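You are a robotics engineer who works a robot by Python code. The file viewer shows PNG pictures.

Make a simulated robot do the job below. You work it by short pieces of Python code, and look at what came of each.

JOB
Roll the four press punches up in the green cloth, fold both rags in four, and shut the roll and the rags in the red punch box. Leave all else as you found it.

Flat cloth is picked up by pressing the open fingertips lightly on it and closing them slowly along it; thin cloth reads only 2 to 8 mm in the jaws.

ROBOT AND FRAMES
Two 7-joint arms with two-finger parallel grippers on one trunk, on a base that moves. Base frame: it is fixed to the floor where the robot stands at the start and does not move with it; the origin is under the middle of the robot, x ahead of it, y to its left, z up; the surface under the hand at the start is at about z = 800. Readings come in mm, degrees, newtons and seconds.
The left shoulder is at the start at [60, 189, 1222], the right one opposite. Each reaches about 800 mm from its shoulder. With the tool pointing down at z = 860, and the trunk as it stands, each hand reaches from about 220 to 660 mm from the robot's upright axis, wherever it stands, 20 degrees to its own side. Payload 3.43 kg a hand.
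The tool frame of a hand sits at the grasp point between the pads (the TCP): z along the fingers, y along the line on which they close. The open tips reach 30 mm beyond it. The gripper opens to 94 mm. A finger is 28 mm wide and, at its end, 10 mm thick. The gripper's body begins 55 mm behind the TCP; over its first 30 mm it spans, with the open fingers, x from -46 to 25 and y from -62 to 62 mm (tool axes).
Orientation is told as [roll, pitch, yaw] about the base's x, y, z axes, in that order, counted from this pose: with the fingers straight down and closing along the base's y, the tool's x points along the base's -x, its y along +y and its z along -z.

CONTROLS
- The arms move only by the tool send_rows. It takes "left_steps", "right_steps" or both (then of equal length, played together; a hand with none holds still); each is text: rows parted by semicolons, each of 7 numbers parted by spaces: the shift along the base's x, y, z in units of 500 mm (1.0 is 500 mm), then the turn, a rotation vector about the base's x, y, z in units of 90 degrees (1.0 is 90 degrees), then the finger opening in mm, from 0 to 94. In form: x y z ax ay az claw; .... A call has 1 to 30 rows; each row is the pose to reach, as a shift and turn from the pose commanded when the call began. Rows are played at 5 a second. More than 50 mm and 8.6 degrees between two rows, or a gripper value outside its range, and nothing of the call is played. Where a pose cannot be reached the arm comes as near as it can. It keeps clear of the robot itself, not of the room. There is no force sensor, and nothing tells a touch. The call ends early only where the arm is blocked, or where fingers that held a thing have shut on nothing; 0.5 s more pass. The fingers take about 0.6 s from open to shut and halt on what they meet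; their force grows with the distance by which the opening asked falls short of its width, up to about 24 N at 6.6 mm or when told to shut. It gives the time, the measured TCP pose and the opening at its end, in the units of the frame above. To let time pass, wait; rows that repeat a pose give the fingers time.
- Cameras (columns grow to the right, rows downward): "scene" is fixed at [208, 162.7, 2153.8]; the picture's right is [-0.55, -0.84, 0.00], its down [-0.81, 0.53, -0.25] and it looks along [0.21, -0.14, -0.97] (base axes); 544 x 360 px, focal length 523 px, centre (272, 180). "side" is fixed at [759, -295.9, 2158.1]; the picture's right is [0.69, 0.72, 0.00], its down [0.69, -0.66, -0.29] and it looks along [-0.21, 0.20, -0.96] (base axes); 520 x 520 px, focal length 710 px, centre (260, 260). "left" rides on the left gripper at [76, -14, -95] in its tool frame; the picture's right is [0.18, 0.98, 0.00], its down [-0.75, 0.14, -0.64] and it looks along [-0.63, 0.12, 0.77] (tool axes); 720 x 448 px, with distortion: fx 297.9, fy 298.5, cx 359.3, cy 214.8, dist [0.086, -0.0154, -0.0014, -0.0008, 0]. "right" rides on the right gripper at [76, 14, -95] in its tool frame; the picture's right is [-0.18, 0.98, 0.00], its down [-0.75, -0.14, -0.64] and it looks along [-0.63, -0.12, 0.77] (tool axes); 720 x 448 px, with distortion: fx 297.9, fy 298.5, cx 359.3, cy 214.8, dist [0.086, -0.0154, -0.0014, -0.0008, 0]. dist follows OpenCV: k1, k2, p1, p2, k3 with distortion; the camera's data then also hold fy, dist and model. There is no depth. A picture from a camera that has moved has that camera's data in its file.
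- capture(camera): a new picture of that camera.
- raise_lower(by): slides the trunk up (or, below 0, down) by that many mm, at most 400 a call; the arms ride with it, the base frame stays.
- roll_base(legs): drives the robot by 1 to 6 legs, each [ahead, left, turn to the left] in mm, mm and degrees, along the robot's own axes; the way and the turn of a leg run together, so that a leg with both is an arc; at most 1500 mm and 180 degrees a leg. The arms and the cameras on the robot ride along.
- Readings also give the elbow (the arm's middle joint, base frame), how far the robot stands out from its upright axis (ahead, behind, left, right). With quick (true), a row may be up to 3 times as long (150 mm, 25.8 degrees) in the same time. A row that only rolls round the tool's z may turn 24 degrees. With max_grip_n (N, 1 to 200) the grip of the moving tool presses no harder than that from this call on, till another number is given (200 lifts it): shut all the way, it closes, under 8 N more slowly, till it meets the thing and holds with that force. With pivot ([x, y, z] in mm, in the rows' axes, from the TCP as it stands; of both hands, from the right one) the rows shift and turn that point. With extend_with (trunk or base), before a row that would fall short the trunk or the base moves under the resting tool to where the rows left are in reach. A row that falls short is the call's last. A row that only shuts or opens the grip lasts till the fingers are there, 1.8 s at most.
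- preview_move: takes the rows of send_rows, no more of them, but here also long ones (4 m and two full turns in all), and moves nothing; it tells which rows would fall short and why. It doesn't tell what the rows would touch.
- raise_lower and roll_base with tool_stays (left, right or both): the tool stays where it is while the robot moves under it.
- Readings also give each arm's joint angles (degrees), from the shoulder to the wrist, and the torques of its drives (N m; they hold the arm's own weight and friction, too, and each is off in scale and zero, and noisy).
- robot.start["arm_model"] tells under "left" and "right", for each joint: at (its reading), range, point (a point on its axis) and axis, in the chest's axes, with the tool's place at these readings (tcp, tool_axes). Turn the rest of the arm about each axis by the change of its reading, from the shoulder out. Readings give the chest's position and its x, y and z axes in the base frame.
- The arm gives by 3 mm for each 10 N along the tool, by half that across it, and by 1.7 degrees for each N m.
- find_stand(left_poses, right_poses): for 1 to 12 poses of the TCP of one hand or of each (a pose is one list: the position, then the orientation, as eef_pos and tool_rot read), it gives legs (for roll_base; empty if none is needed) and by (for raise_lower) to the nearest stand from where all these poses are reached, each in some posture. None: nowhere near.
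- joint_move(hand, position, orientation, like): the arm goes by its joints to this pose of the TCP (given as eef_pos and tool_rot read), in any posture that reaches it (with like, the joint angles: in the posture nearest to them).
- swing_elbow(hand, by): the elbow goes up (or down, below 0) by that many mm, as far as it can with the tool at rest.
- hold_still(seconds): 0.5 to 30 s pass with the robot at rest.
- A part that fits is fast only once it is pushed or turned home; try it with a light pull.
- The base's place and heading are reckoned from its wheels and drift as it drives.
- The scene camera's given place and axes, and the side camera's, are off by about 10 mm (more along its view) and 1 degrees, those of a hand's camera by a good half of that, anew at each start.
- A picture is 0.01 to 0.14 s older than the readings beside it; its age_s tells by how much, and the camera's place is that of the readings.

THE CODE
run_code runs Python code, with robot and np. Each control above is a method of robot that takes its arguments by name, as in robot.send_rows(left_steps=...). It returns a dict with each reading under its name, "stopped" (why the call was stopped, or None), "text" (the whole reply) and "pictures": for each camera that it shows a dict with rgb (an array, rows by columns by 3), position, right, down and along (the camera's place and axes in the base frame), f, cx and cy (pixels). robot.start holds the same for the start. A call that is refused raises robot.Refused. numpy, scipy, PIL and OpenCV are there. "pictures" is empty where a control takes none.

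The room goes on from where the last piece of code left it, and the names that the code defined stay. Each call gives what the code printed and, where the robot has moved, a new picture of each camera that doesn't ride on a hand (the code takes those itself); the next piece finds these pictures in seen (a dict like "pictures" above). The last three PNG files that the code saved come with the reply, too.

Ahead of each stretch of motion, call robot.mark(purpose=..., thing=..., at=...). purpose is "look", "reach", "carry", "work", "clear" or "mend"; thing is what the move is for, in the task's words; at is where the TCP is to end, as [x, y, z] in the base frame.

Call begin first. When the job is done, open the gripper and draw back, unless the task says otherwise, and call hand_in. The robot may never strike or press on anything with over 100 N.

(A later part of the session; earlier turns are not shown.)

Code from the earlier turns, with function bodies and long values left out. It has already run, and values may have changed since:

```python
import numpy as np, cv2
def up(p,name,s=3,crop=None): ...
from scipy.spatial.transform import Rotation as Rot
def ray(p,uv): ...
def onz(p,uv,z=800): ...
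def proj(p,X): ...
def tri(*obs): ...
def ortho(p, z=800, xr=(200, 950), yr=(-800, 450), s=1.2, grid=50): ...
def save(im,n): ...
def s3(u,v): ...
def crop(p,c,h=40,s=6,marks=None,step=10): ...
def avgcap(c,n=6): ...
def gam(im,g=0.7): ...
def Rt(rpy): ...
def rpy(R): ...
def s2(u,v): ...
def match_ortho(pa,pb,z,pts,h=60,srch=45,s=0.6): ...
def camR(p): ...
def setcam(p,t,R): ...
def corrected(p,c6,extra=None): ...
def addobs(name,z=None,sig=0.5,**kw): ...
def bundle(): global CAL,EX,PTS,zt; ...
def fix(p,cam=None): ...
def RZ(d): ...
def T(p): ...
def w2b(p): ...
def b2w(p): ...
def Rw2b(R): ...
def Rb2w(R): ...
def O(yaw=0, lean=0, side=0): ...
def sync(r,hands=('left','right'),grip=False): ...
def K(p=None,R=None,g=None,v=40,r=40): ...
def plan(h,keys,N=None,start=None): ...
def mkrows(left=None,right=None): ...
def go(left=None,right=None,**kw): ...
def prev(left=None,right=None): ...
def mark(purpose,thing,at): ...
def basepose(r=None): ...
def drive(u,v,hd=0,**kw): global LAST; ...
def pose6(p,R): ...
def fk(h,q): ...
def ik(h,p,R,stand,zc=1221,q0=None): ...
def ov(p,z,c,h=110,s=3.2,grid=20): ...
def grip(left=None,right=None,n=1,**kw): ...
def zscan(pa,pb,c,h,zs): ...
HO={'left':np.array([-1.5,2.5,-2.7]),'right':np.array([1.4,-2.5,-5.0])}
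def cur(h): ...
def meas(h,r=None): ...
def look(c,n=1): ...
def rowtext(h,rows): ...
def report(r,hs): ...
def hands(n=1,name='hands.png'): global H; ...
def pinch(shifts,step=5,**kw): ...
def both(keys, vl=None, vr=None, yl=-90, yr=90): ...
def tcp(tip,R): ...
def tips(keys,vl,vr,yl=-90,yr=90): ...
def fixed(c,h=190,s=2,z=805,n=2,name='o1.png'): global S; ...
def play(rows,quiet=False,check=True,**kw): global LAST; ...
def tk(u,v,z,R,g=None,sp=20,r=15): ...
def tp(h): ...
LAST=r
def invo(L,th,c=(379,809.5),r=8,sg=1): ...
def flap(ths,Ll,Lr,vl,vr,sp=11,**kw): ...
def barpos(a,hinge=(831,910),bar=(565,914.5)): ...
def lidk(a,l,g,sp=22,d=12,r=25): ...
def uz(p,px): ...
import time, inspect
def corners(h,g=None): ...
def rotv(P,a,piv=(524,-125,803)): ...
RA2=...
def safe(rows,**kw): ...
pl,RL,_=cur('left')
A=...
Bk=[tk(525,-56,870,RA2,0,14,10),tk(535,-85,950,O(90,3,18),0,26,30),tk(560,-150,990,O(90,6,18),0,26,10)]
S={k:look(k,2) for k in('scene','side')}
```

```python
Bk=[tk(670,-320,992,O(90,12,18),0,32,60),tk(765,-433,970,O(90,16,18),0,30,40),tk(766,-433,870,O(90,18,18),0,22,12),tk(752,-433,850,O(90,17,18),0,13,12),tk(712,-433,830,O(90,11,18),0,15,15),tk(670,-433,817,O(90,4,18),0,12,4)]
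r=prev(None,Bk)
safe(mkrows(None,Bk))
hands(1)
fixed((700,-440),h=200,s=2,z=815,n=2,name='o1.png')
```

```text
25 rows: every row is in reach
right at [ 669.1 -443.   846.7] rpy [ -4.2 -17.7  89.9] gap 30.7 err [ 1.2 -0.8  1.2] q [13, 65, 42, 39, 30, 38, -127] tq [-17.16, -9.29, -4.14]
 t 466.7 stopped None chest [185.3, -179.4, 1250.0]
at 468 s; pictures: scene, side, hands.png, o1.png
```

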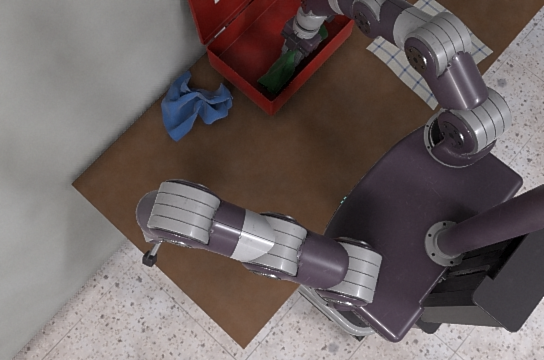

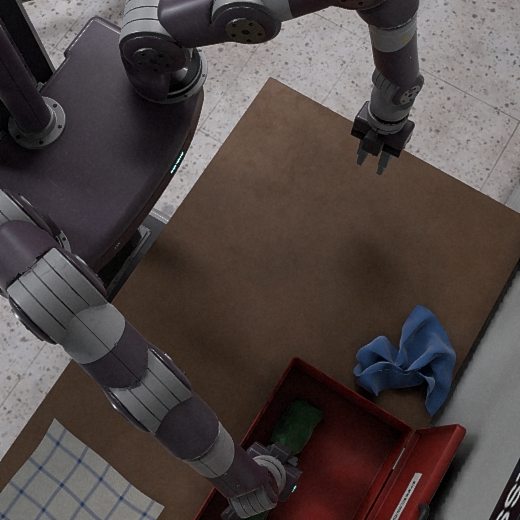

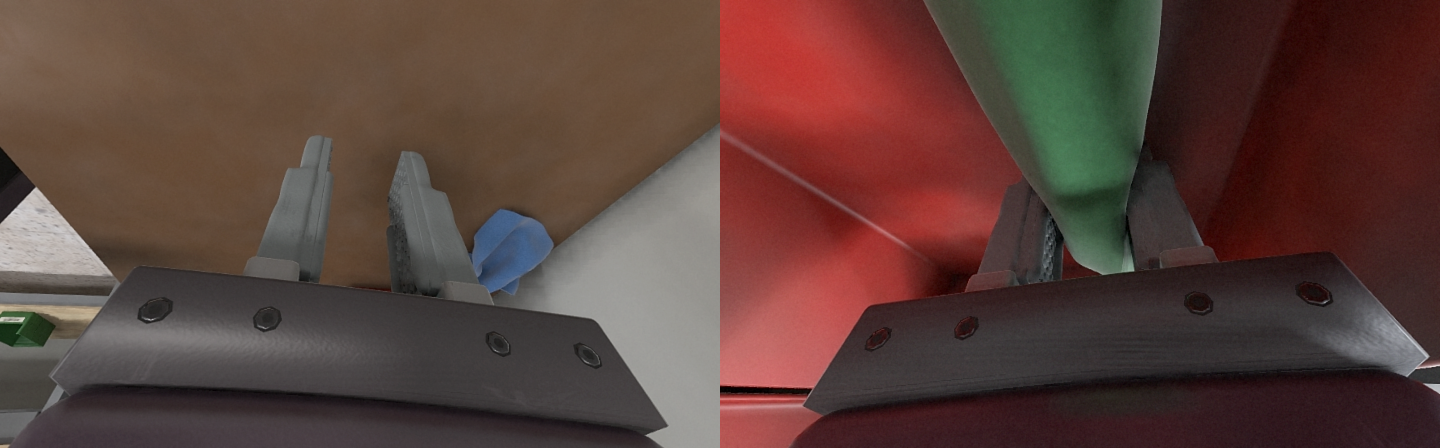

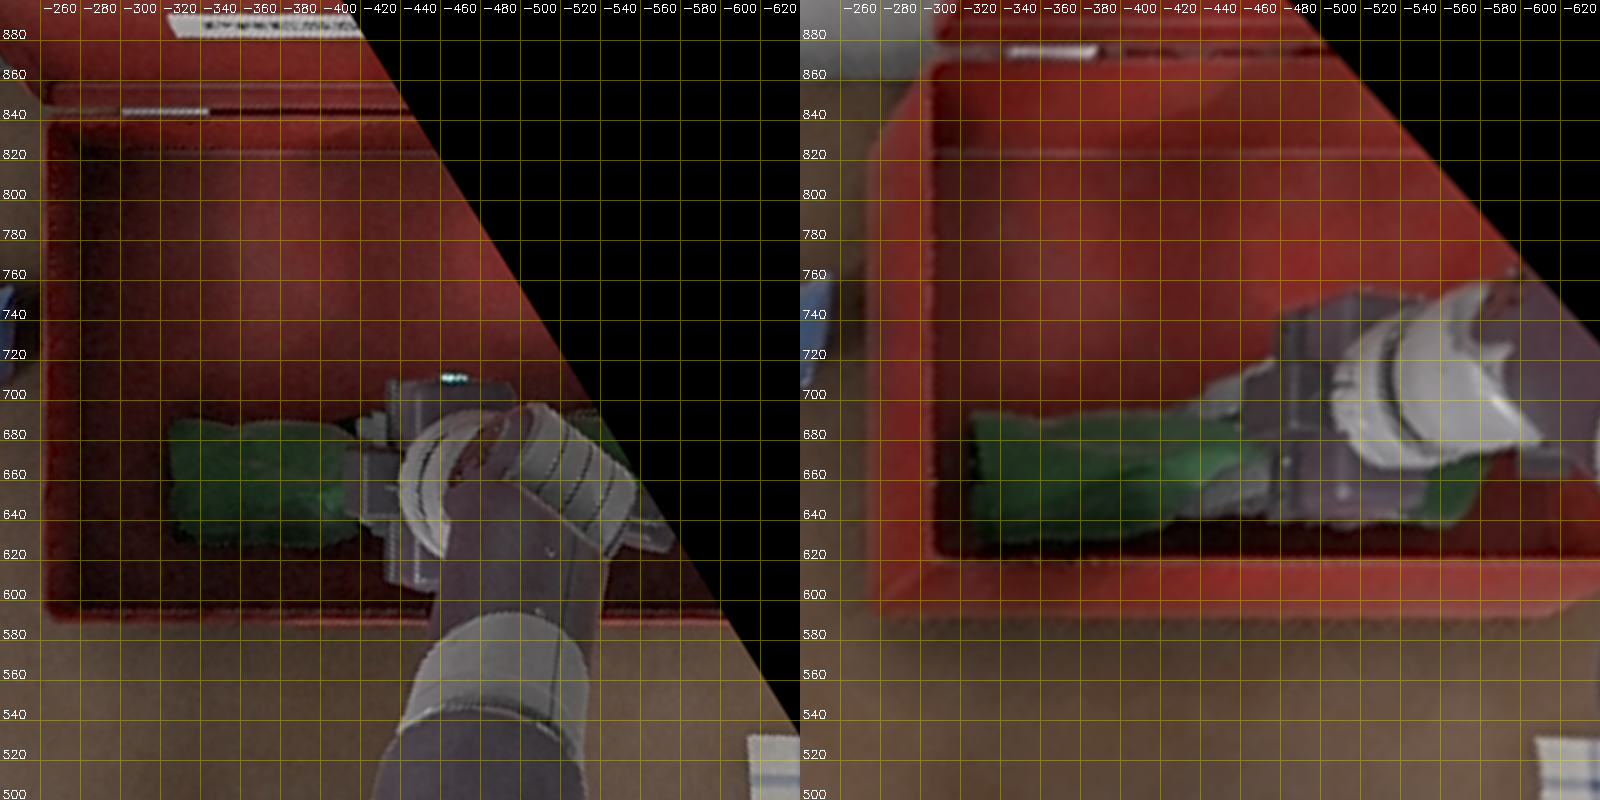

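```python
Rf=O(90,4,18)
safe(mkrows(None,[tk(667,-433,813.5,Rf,0,3,1)]))
mark('clear','roll',tcp((660,-470,960),O(90,4,8)))
p=cur('right')[0]
rows=[(p+[0,0,0.05*i],Rf,g) for i,g in enumerate([30,35,41,48,56,62])]
ax=-Rf[:,2]
safe({'right':rows},quiet=True)
Bk=[K(p+ax*50,Rf,62,14,10),tk(660,-470,960,O(90,4,8),62,28,5)]
safe(mkrows(None,Bk))
hands(1)
fixed((700,-440),h=200,s=2,z=815,n=2,name='o1.png')
```

```text
right at [ 665.5 -443.1  843.1] rpy [ -4.2 -17.7  89.9] gap 30.7 err [ 0.6 -0.8  1.1] q [13, 64, 42, 39, 31, 38, -127] tq [-16.22, -8.81, -4.01]
 t 472.1 stopped None chest [185.2, -179.5, 1250.0]
right at [ 658.3 -473.9  990.4] rpy [-3.8 -7.8 89.9] gap 61.8 err [0.4 0.2 0.8] q [13, 37, 43, 60, 14, 39, -113] tq [-13.54, -9.6, -4.21]
 t 476.8 stopped None chest [184.5, -179.3, 1249.8]
at 477 s; pictures: scene, side, hands.png, o1.png
```

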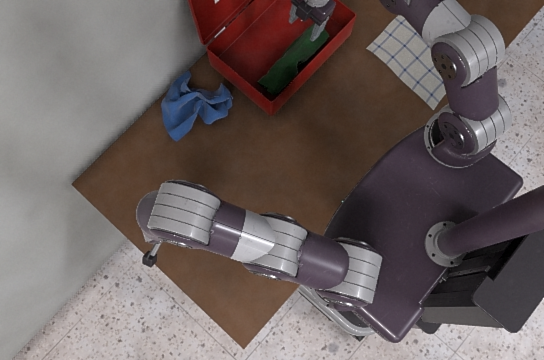

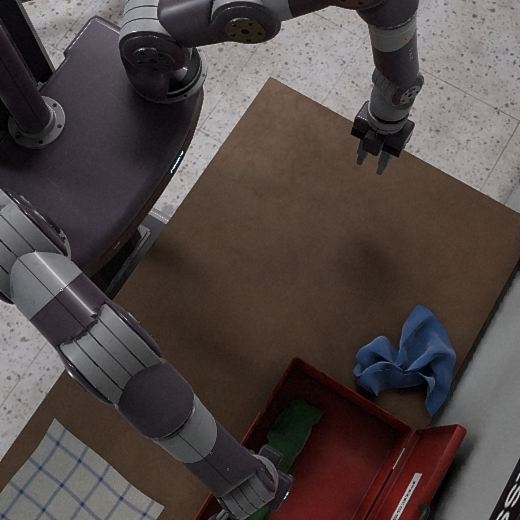

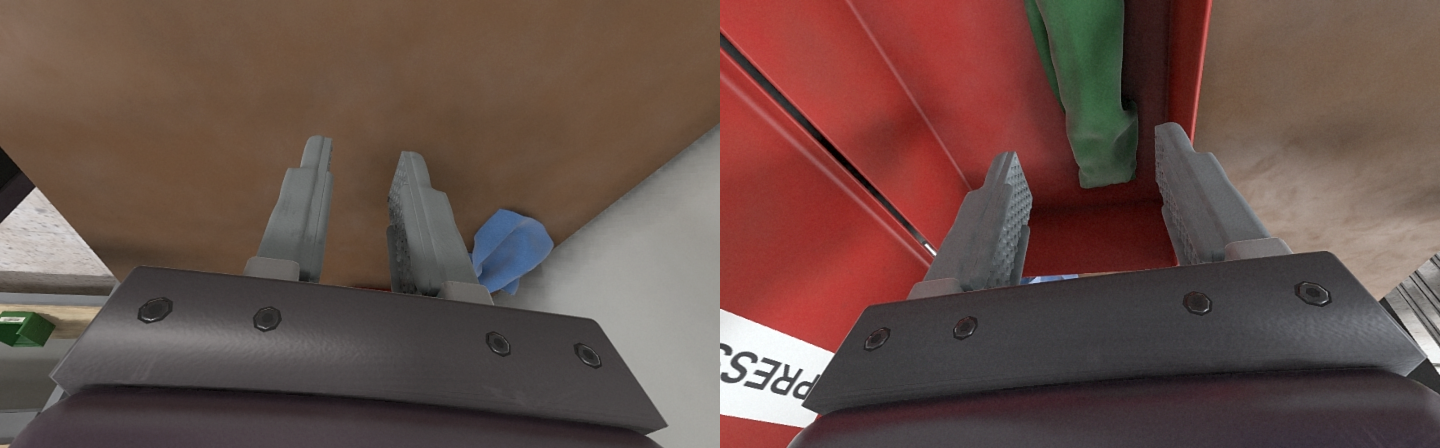

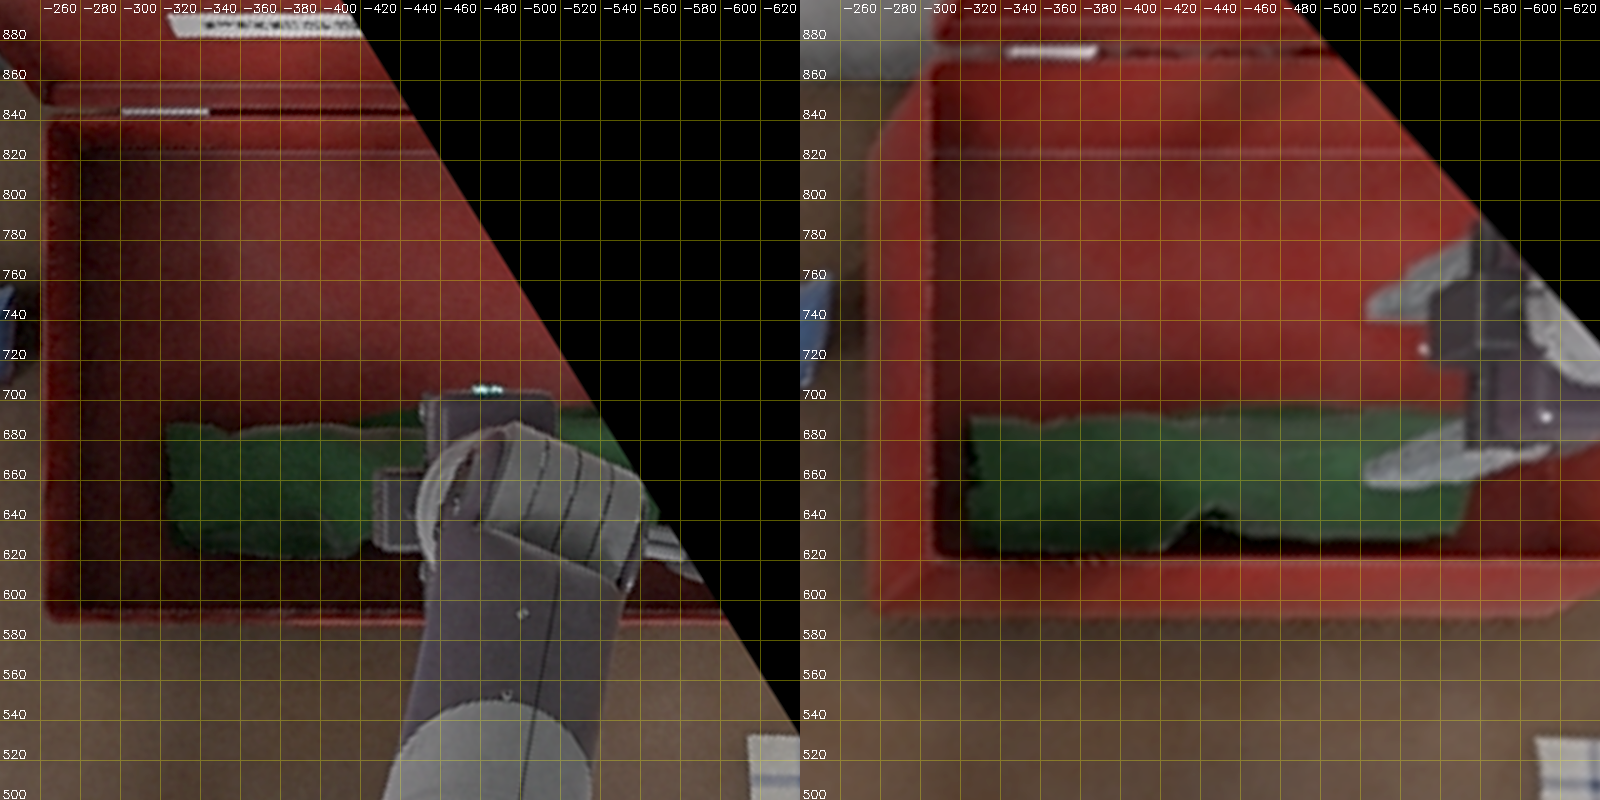

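```python
fixed((775,-145),h=125,s=3.6,z=812,n=6,name='o1.png')
save(np.hstack([gam(crop(S['side'],(405,360),(62,62),7),.7),gam(crop(S['scene'],(197,105),(43.4,43.4),10),.7)[:868]]),'c.png')
```

```text
at 477 s; pictures: o1.png, c.png
```

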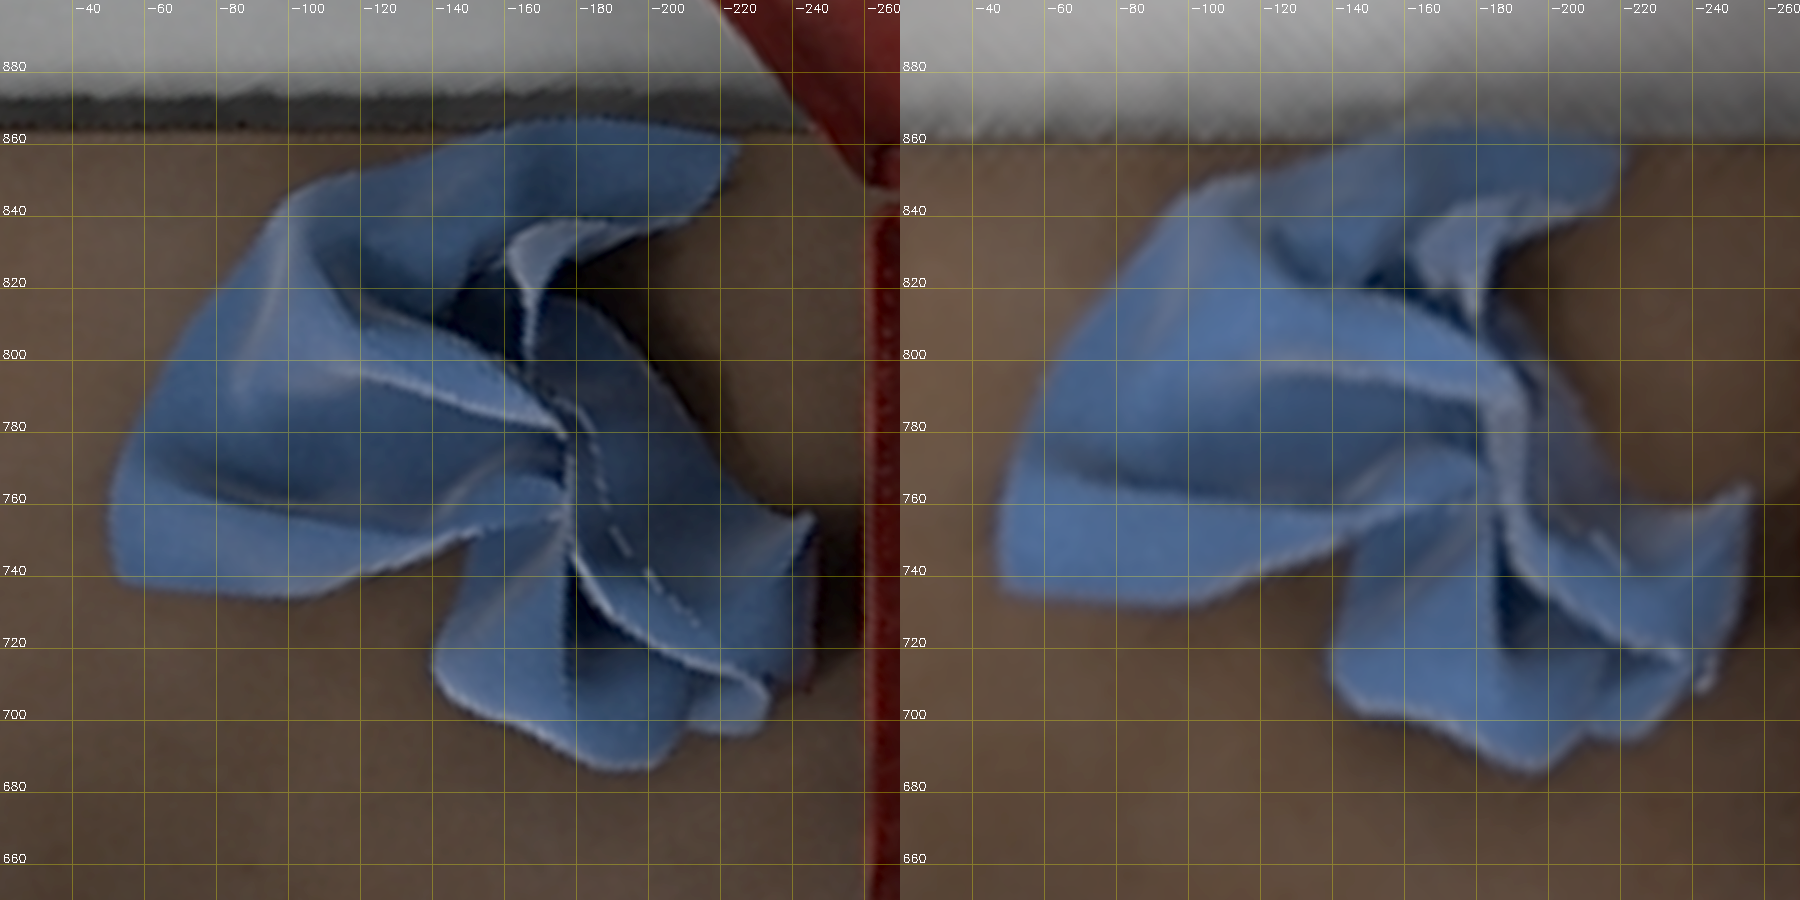

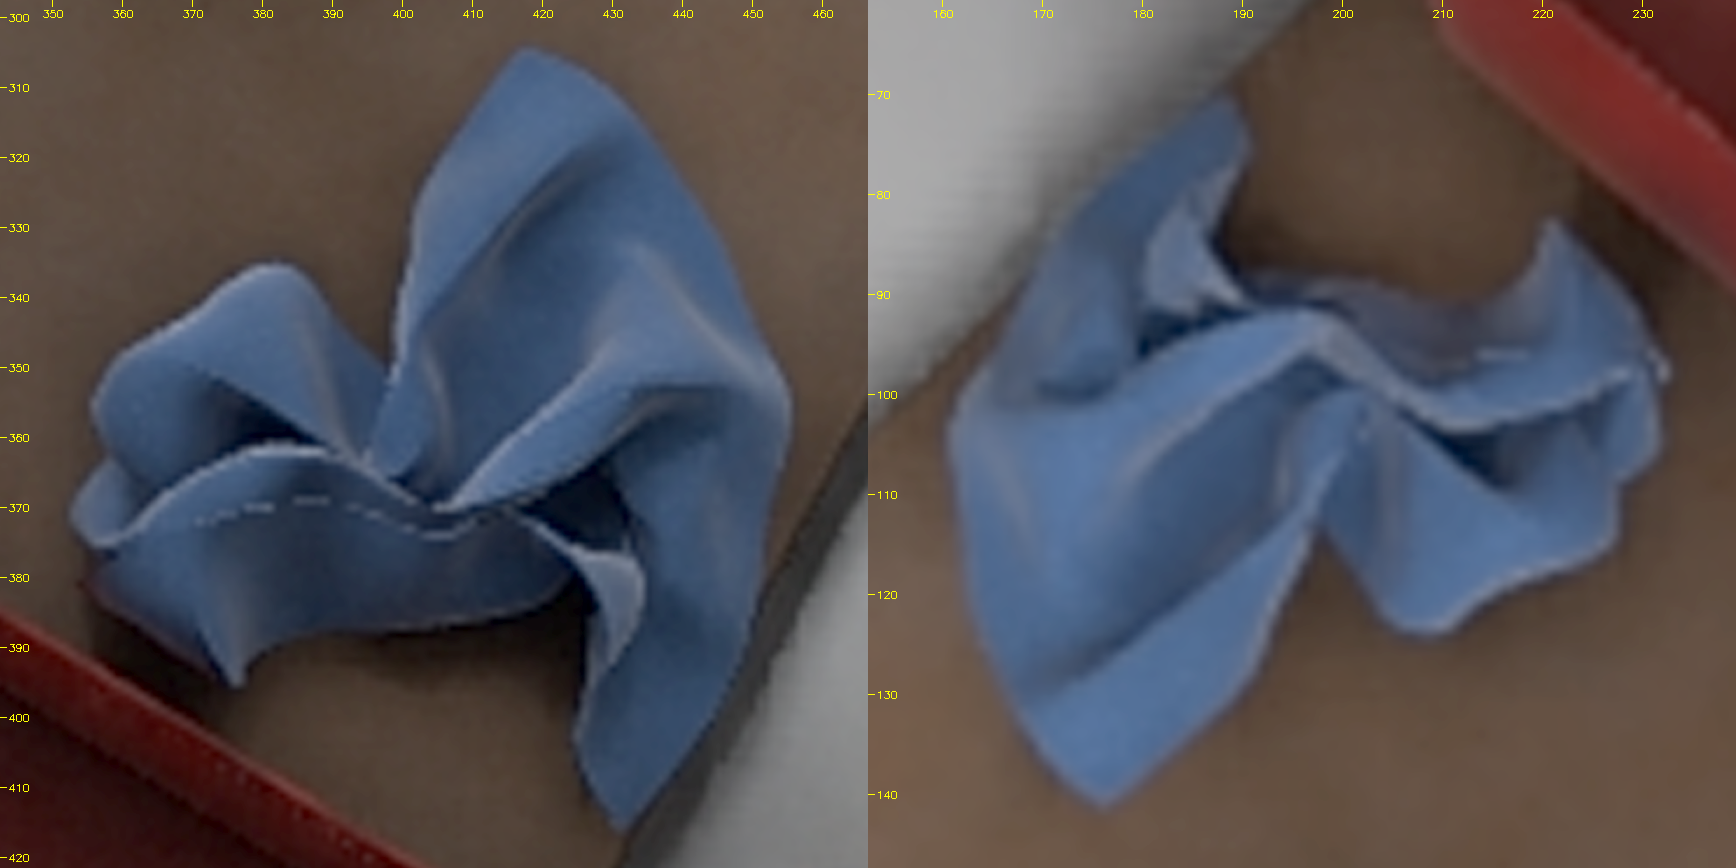

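```python
def OL(yaw,a,dirn):
    # lean by a degrees so that the fingers point toward heading dirn (deg, 0=+u, 90=+v)
    ax=np.array([np.sin(np.radians(dirn)),-np.cos(np.radians(dirn)),0])
    return Rot.from_rotvec(ax*np.radians(a)).as_matrix()@O(yaw)
RC=OL(-135,8,45);print(RC[:,2],RC[:,1])
A=[K((640,50,950),O(-100,6,-12),30,30,50),K((735,-50,890),RC,30,26,10)]
Bk=[K((600,-380,1000),O(90,2,4),40,30,50),K((540,-290,960),O(90),30,30,10)]
r=prev(A,Bk)
print(ik('left',(756,-68,831),RC,(136.9,-216.2,0),1250),ik('left',(756,-68,831),O(-135),(136.9,-216.2,0),1250))
```

```text
[ 0.1  0.1 -1. ] [ 0.7 -0.7  0. ]
11 rows: left hand would fall short: row 7, 8, 9, 10, 11 (row 7: joint 5 at its end (1 is at the shoulder); short by 12.0 mm and 3.0 degrees; another posture of the arm reaches the last pose; with extend_with the robot looks for a place from which the rows are in reach)
(0.0, array([  -6.,   96.,   12.,   16.,   -8.,   52., -124.])) (7.9, array([  -4.,  105.,  -12.,   33.,    0.,   52., -131.]))
at 477 s; pictures: scene, side
```

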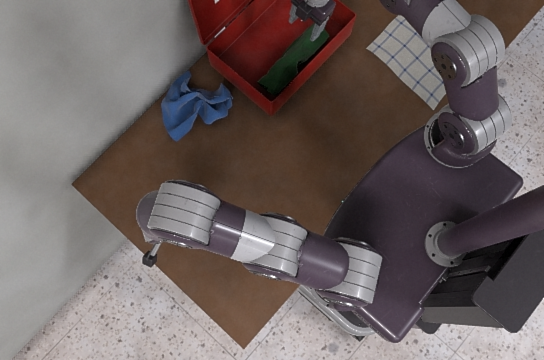

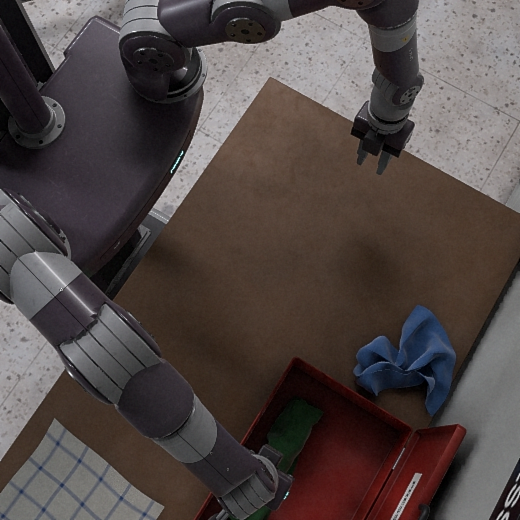

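```python
st=(136.9,-216.2,0.25)
P=np.array((733,-50,900.))
e,q1=ik('left',P,RC,st,1250,q0=[-3,70,25,40,-8,45,-125]);print(e,q1)
q0=np.array(LAST['left_joint angles'])
for s in np.linspace(0,1,11):
    a,b,_=fk('left',q0+(q1-q0)*s);w=a+[st[0],st[1],1250];print(round(s,1),w.round(),(w+30*b[:,2]).round(),b[:,2].round(2),(w+b@np.array([86,-14,-95])).round())
```

```text
2.3 [  -5.   68.   25.   40.   -9.   42. -124.]
0.0 [537.  97. 965.] [538.  92. 935.] [ 0.1 -0.2 -1. ] [ 518.  197. 1043.]
0.1 [596. 105. 958.] [602. 103. 929.] [ 0.2 -0.1 -1. ] [ 571.  200. 1043.]
0.2 [646. 113. 956.] [656. 114. 927.] [ 0.3  0.  -0.9] [ 617.  199. 1048.]
0.3 [687. 119. 955.] [699. 122. 928.] [ 0.4  0.1 -0.9] [ 655.  194. 1055.]
0.4 [718. 120. 955.] [730. 126. 928.] [ 0.4  0.2 -0.9] [ 686.  184. 1062.]
0.5 [738. 114. 952.] [751. 123. 926.] [ 0.4  0.3 -0.9] [ 710.  168. 1066.]
0.6 [750. 101. 946.] [761. 110. 920.] [ 0.4  0.3 -0.9] [ 730.  148. 1065.]
0.7 [755.  77. 937.] [764.  87. 911.] [ 0.3  0.3 -0.9] [ 746.  122. 1058.]
0.8 [754.  44. 926.] [761.  53. 899.] [ 0.2  0.3 -0.9] [ 760.   90. 1046.]
0.9 [748.  -0. 915.] [754.   6. 886.] [ 0.2  0.2 -1. ] [ 772.   52. 1030.]
1.0 [740. -54. 906.] [743. -51. 876.] [ 0.1  0.1 -1. ] [ 781.    6. 1012.]
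at 477 s; pictures: none, as the robot has not moved
```

```python
def jmove(h,p,R,like):
    global LAST
    r=robot.joint_move(hand=h,position=[float(x) for x in w2b(np.array(p,float)+HO[h])],orientation=[float(x) for x in rpy(Rw2b(R))],like=[float(x) for x in like])
    LAST=r;sync(r,[h]);report(r,[h]);return r
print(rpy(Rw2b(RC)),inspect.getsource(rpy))
mark('reach','blue rag',P)
jmove('left',P,RC,q1)
mark('reach','blue rag',(540,-290,960))
go(None,Bk)
hands(2)
a=ortho(H['left'],803,(670,880),(-260,-10),4,20)
save(gam(a,.8),'c.png')
```

```text
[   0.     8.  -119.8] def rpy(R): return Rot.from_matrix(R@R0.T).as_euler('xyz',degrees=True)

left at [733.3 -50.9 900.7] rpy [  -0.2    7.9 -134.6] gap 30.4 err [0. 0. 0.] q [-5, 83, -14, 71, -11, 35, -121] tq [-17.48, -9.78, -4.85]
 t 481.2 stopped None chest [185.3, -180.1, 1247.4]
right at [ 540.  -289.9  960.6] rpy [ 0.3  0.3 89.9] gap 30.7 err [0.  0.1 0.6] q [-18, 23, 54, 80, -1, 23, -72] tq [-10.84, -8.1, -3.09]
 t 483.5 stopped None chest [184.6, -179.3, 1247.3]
at 483 s; pictures: scene, side, hands.png, c.png
```

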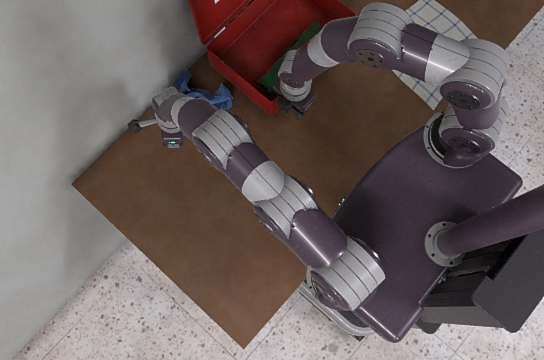

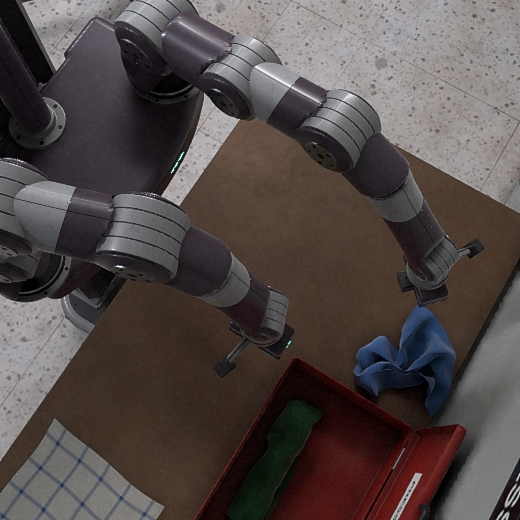

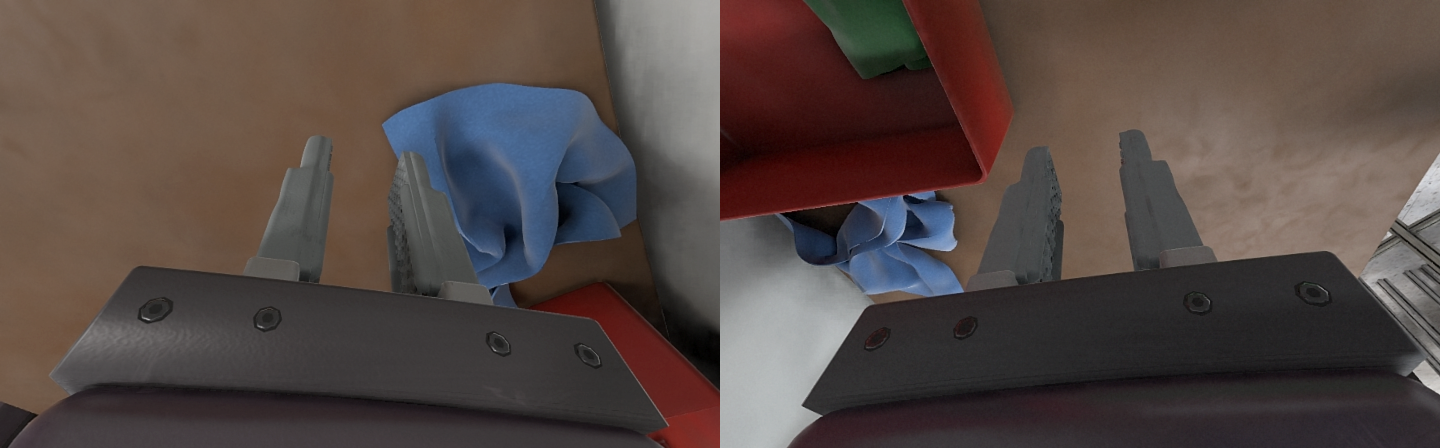

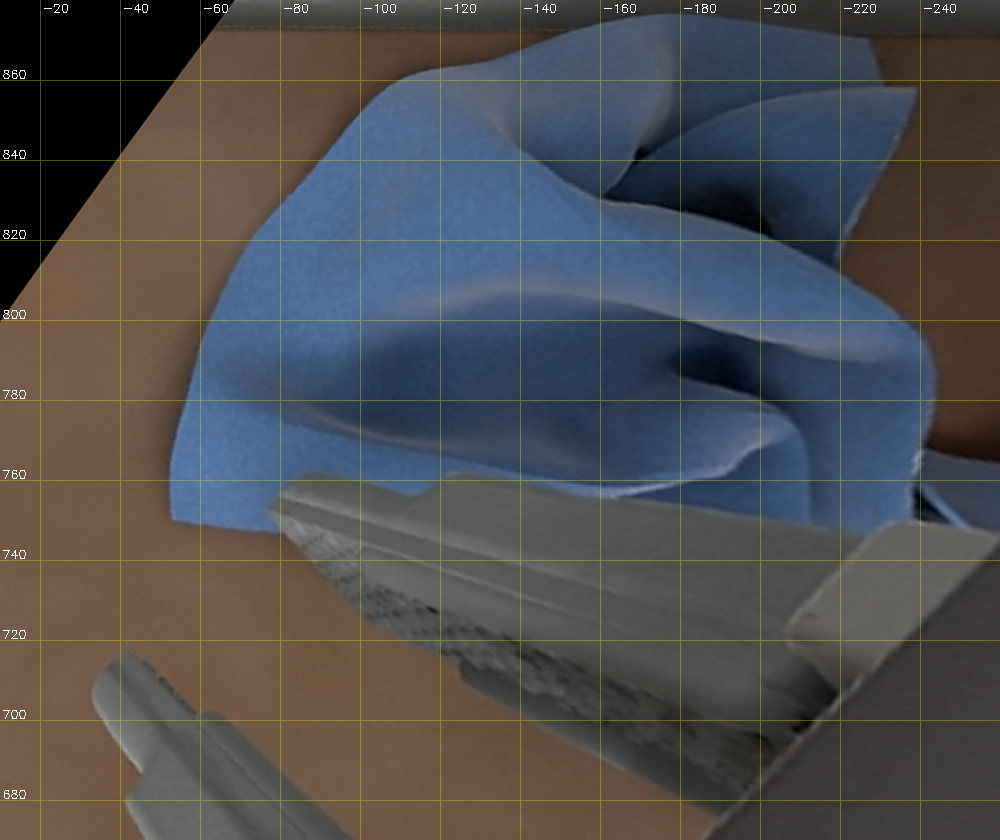

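```python
RC=OL(-140,11,40)
A=[tk(766,-71,822,RC,31,18,8),tk(767,-71.5,801.8,RC,31,7,3)]
r=prev(A)
if 'every row is in reach' in r['text']:
    mark('reach','blue rag',A[-1]['p'])
    go(A)
```

```text
8 rows: every row is in reach
left at [762.7 -75.7 832.6] rpy [   0.4   10.8 -140.2] gap 30.4 err [ 0.1 -0.5  1.4] q [-8, 101, -14, 46, -12, 40, -124] tq [-15.75, -8.75, -4.64]
 t 485.4 stopped None chest [184.0, -179.8, 1247.5]
at 485 s; pictures: scene, side
```

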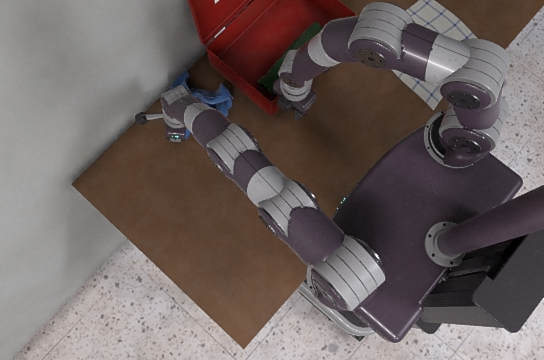

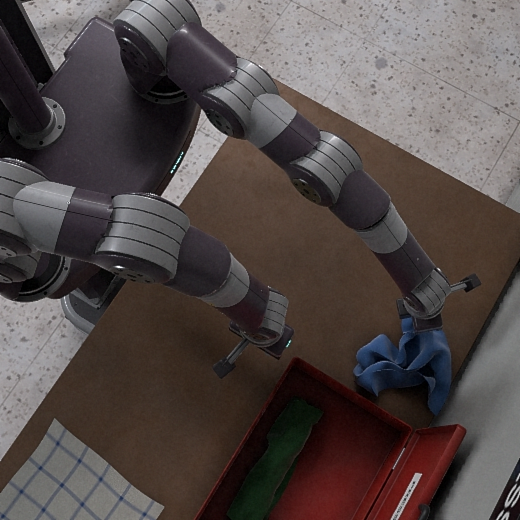

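```python
h0=look('left')
pinch({'left':(3,-3.5,0)})
h1=look('left')
save(np.hstack([gam(crop(x,(390,150),(130,130),3.2),.75) for x in(h0,h1)]),'c.png')
```

```text
left at [765.9 -79.4 832.9] rpy [   0.5   11.2 -140.1] gap 2.6 err [ 0.3 -0.7  1.7] q [-8, 102, -15, 44, -12, 41, -123] tq [-15.54, -8.48, -3.98]
 t 488.1 stopped None chest [184.2, -179.7, 1247.4]
at 488 s; pictures: scene, side, c.png
```

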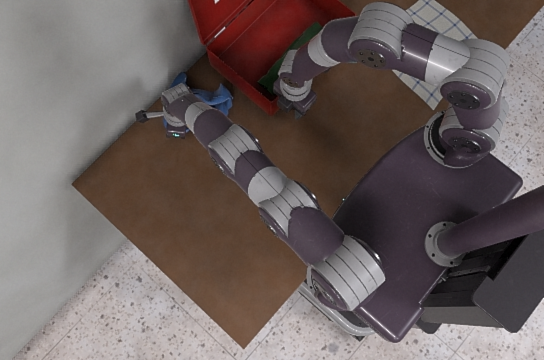

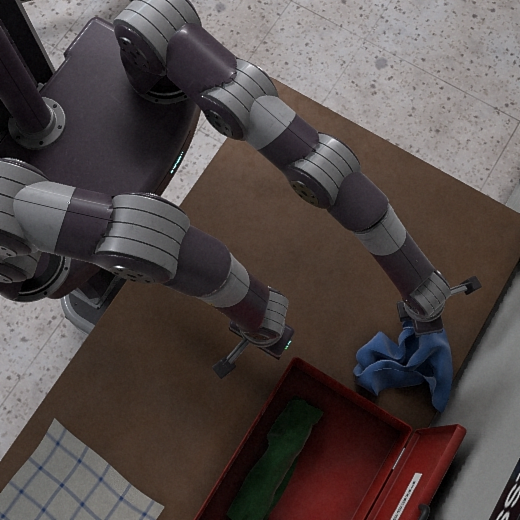

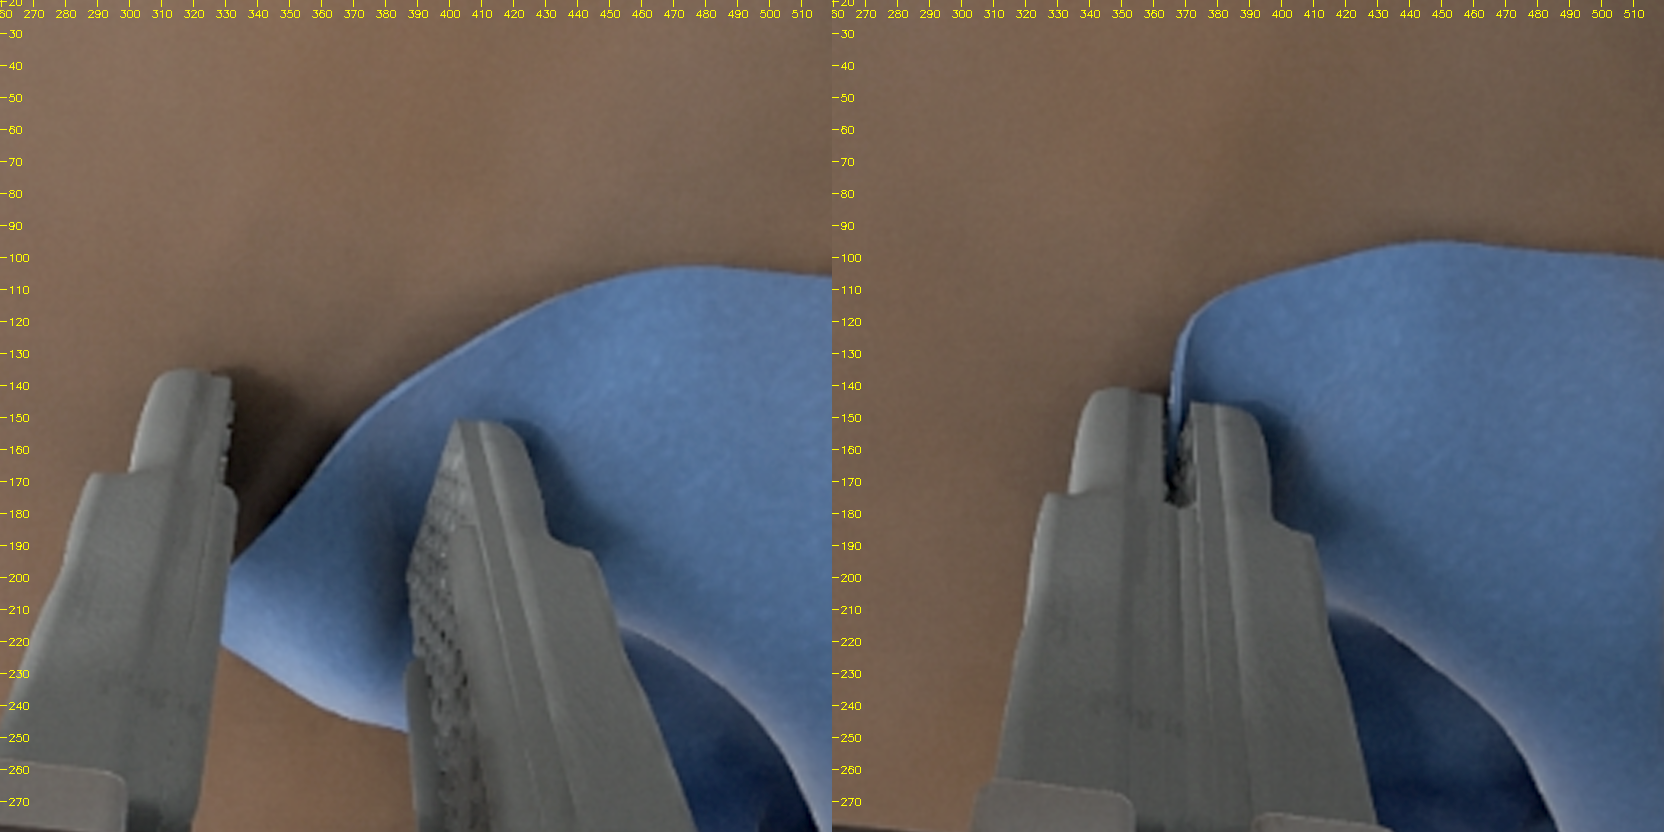

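```python
A=[tk(762,-70,818,RC,0,10,8),tk(690,-65,828,OL(-130,8,30),0,22,40),tk(560,-80,830,O(-125),0,26,50),tk(480,-40,828,O(-130),0,24,40),tk(455,60,822,O(-135),0,22,5)]
r=prev(A)
mark('carry','blue rag',A[-1]['p'])
go(A)
hands(1)
fixed((530,-90),h=200,s=2.2,z=810,n=3,name='o1.png')
```

```text
20 rows: every row is in reach
left at [455.   61.1 851.9] rpy [   0.    -0.2 -135.2] gap 2.6 err [ 0.   1.1 -0.1] q [19, 62, 14, 118, 0, -14, -154] tq [-12.39, -6.24, -0.52]
 t 493.2 stopped None chest [184.1, -178.9, 1247.4]
at 493 s; pictures: scene, side, hands.png, o1.png
```

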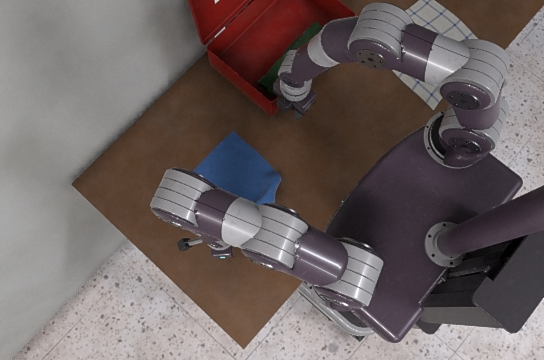

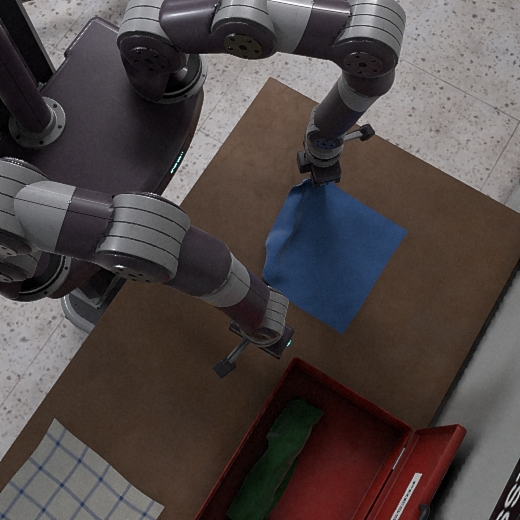

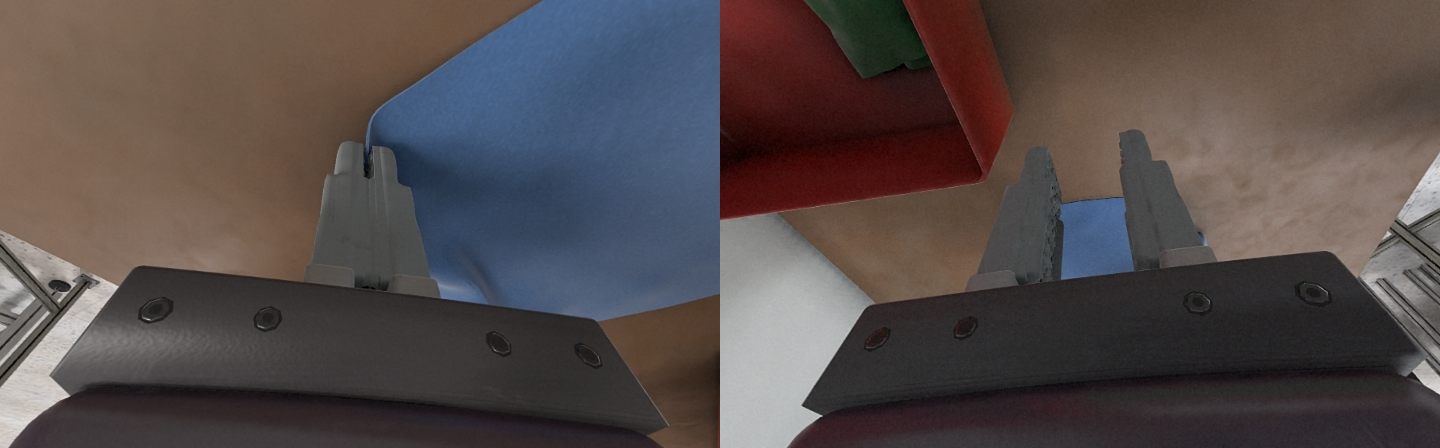

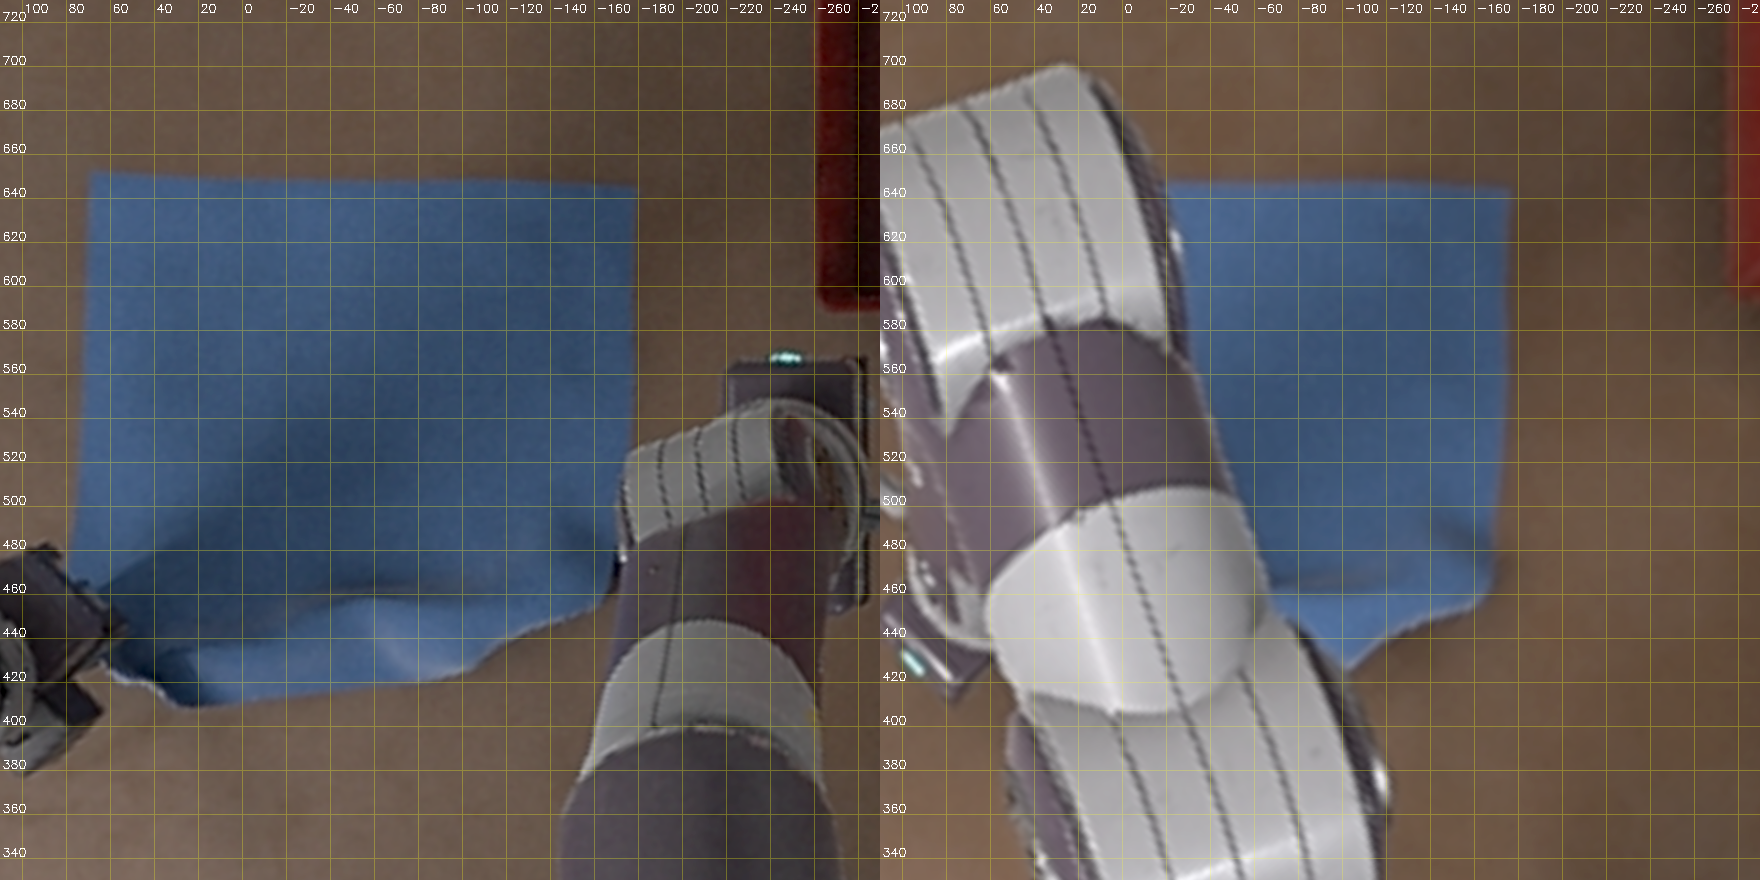

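```python
mark('reach','blue rag',(534,52,885))
A=[tk(440,62,811,O(-135),0,9,4),tk(436,63,809,O(-135),18,4,0),tk(424,72,812,O(-135),26,9,5),tk(440,70,845,O(-125),30,18,15),K((534,54,890),O(-90),31,20,5)]
Bk=[K((535,-200,930),O(90),31,14,30),K((528,-160,890),O(90),31,12,5)]
r=prev(A,Bk);go(A,Bk)
hands(2)
a=ortho(H['left'],803,(380,690),(-80,120),2.9,20)
b=ortho(H['right'],803,(380,690),(-230,-30),2.9,20)
save(gam(np.hstack([a,b]),.8),'c.png')
fixed((530,-60),h=200,s=2.2,z=803,n=3,name='o1.png')
```

```text
13 rows: every row is in reach
left at [533.7  54.7 889.5] rpy [  0.1   0.  -90.3] gap 29.8 err [-0.3  0.7 -0.5] q [13, 59, 7, 111, 0, 3, -104] tq [-13.68, -7.18, -1.92]
right at [ 527.9 -158.9  891.2] rpy [ 0.   0.1 90. ] gap 30.7 err [-0.1  1.1  1.2] q [-36, 43, 49, 64, 0, 24, -54] tq [-13.37, -8.35, -2.97]
 t 496.4 stopped None chest [184.1, -178.4, 1247.4]
at 496 s; pictures: scene, side, hands.png, c.png, o1.png
```

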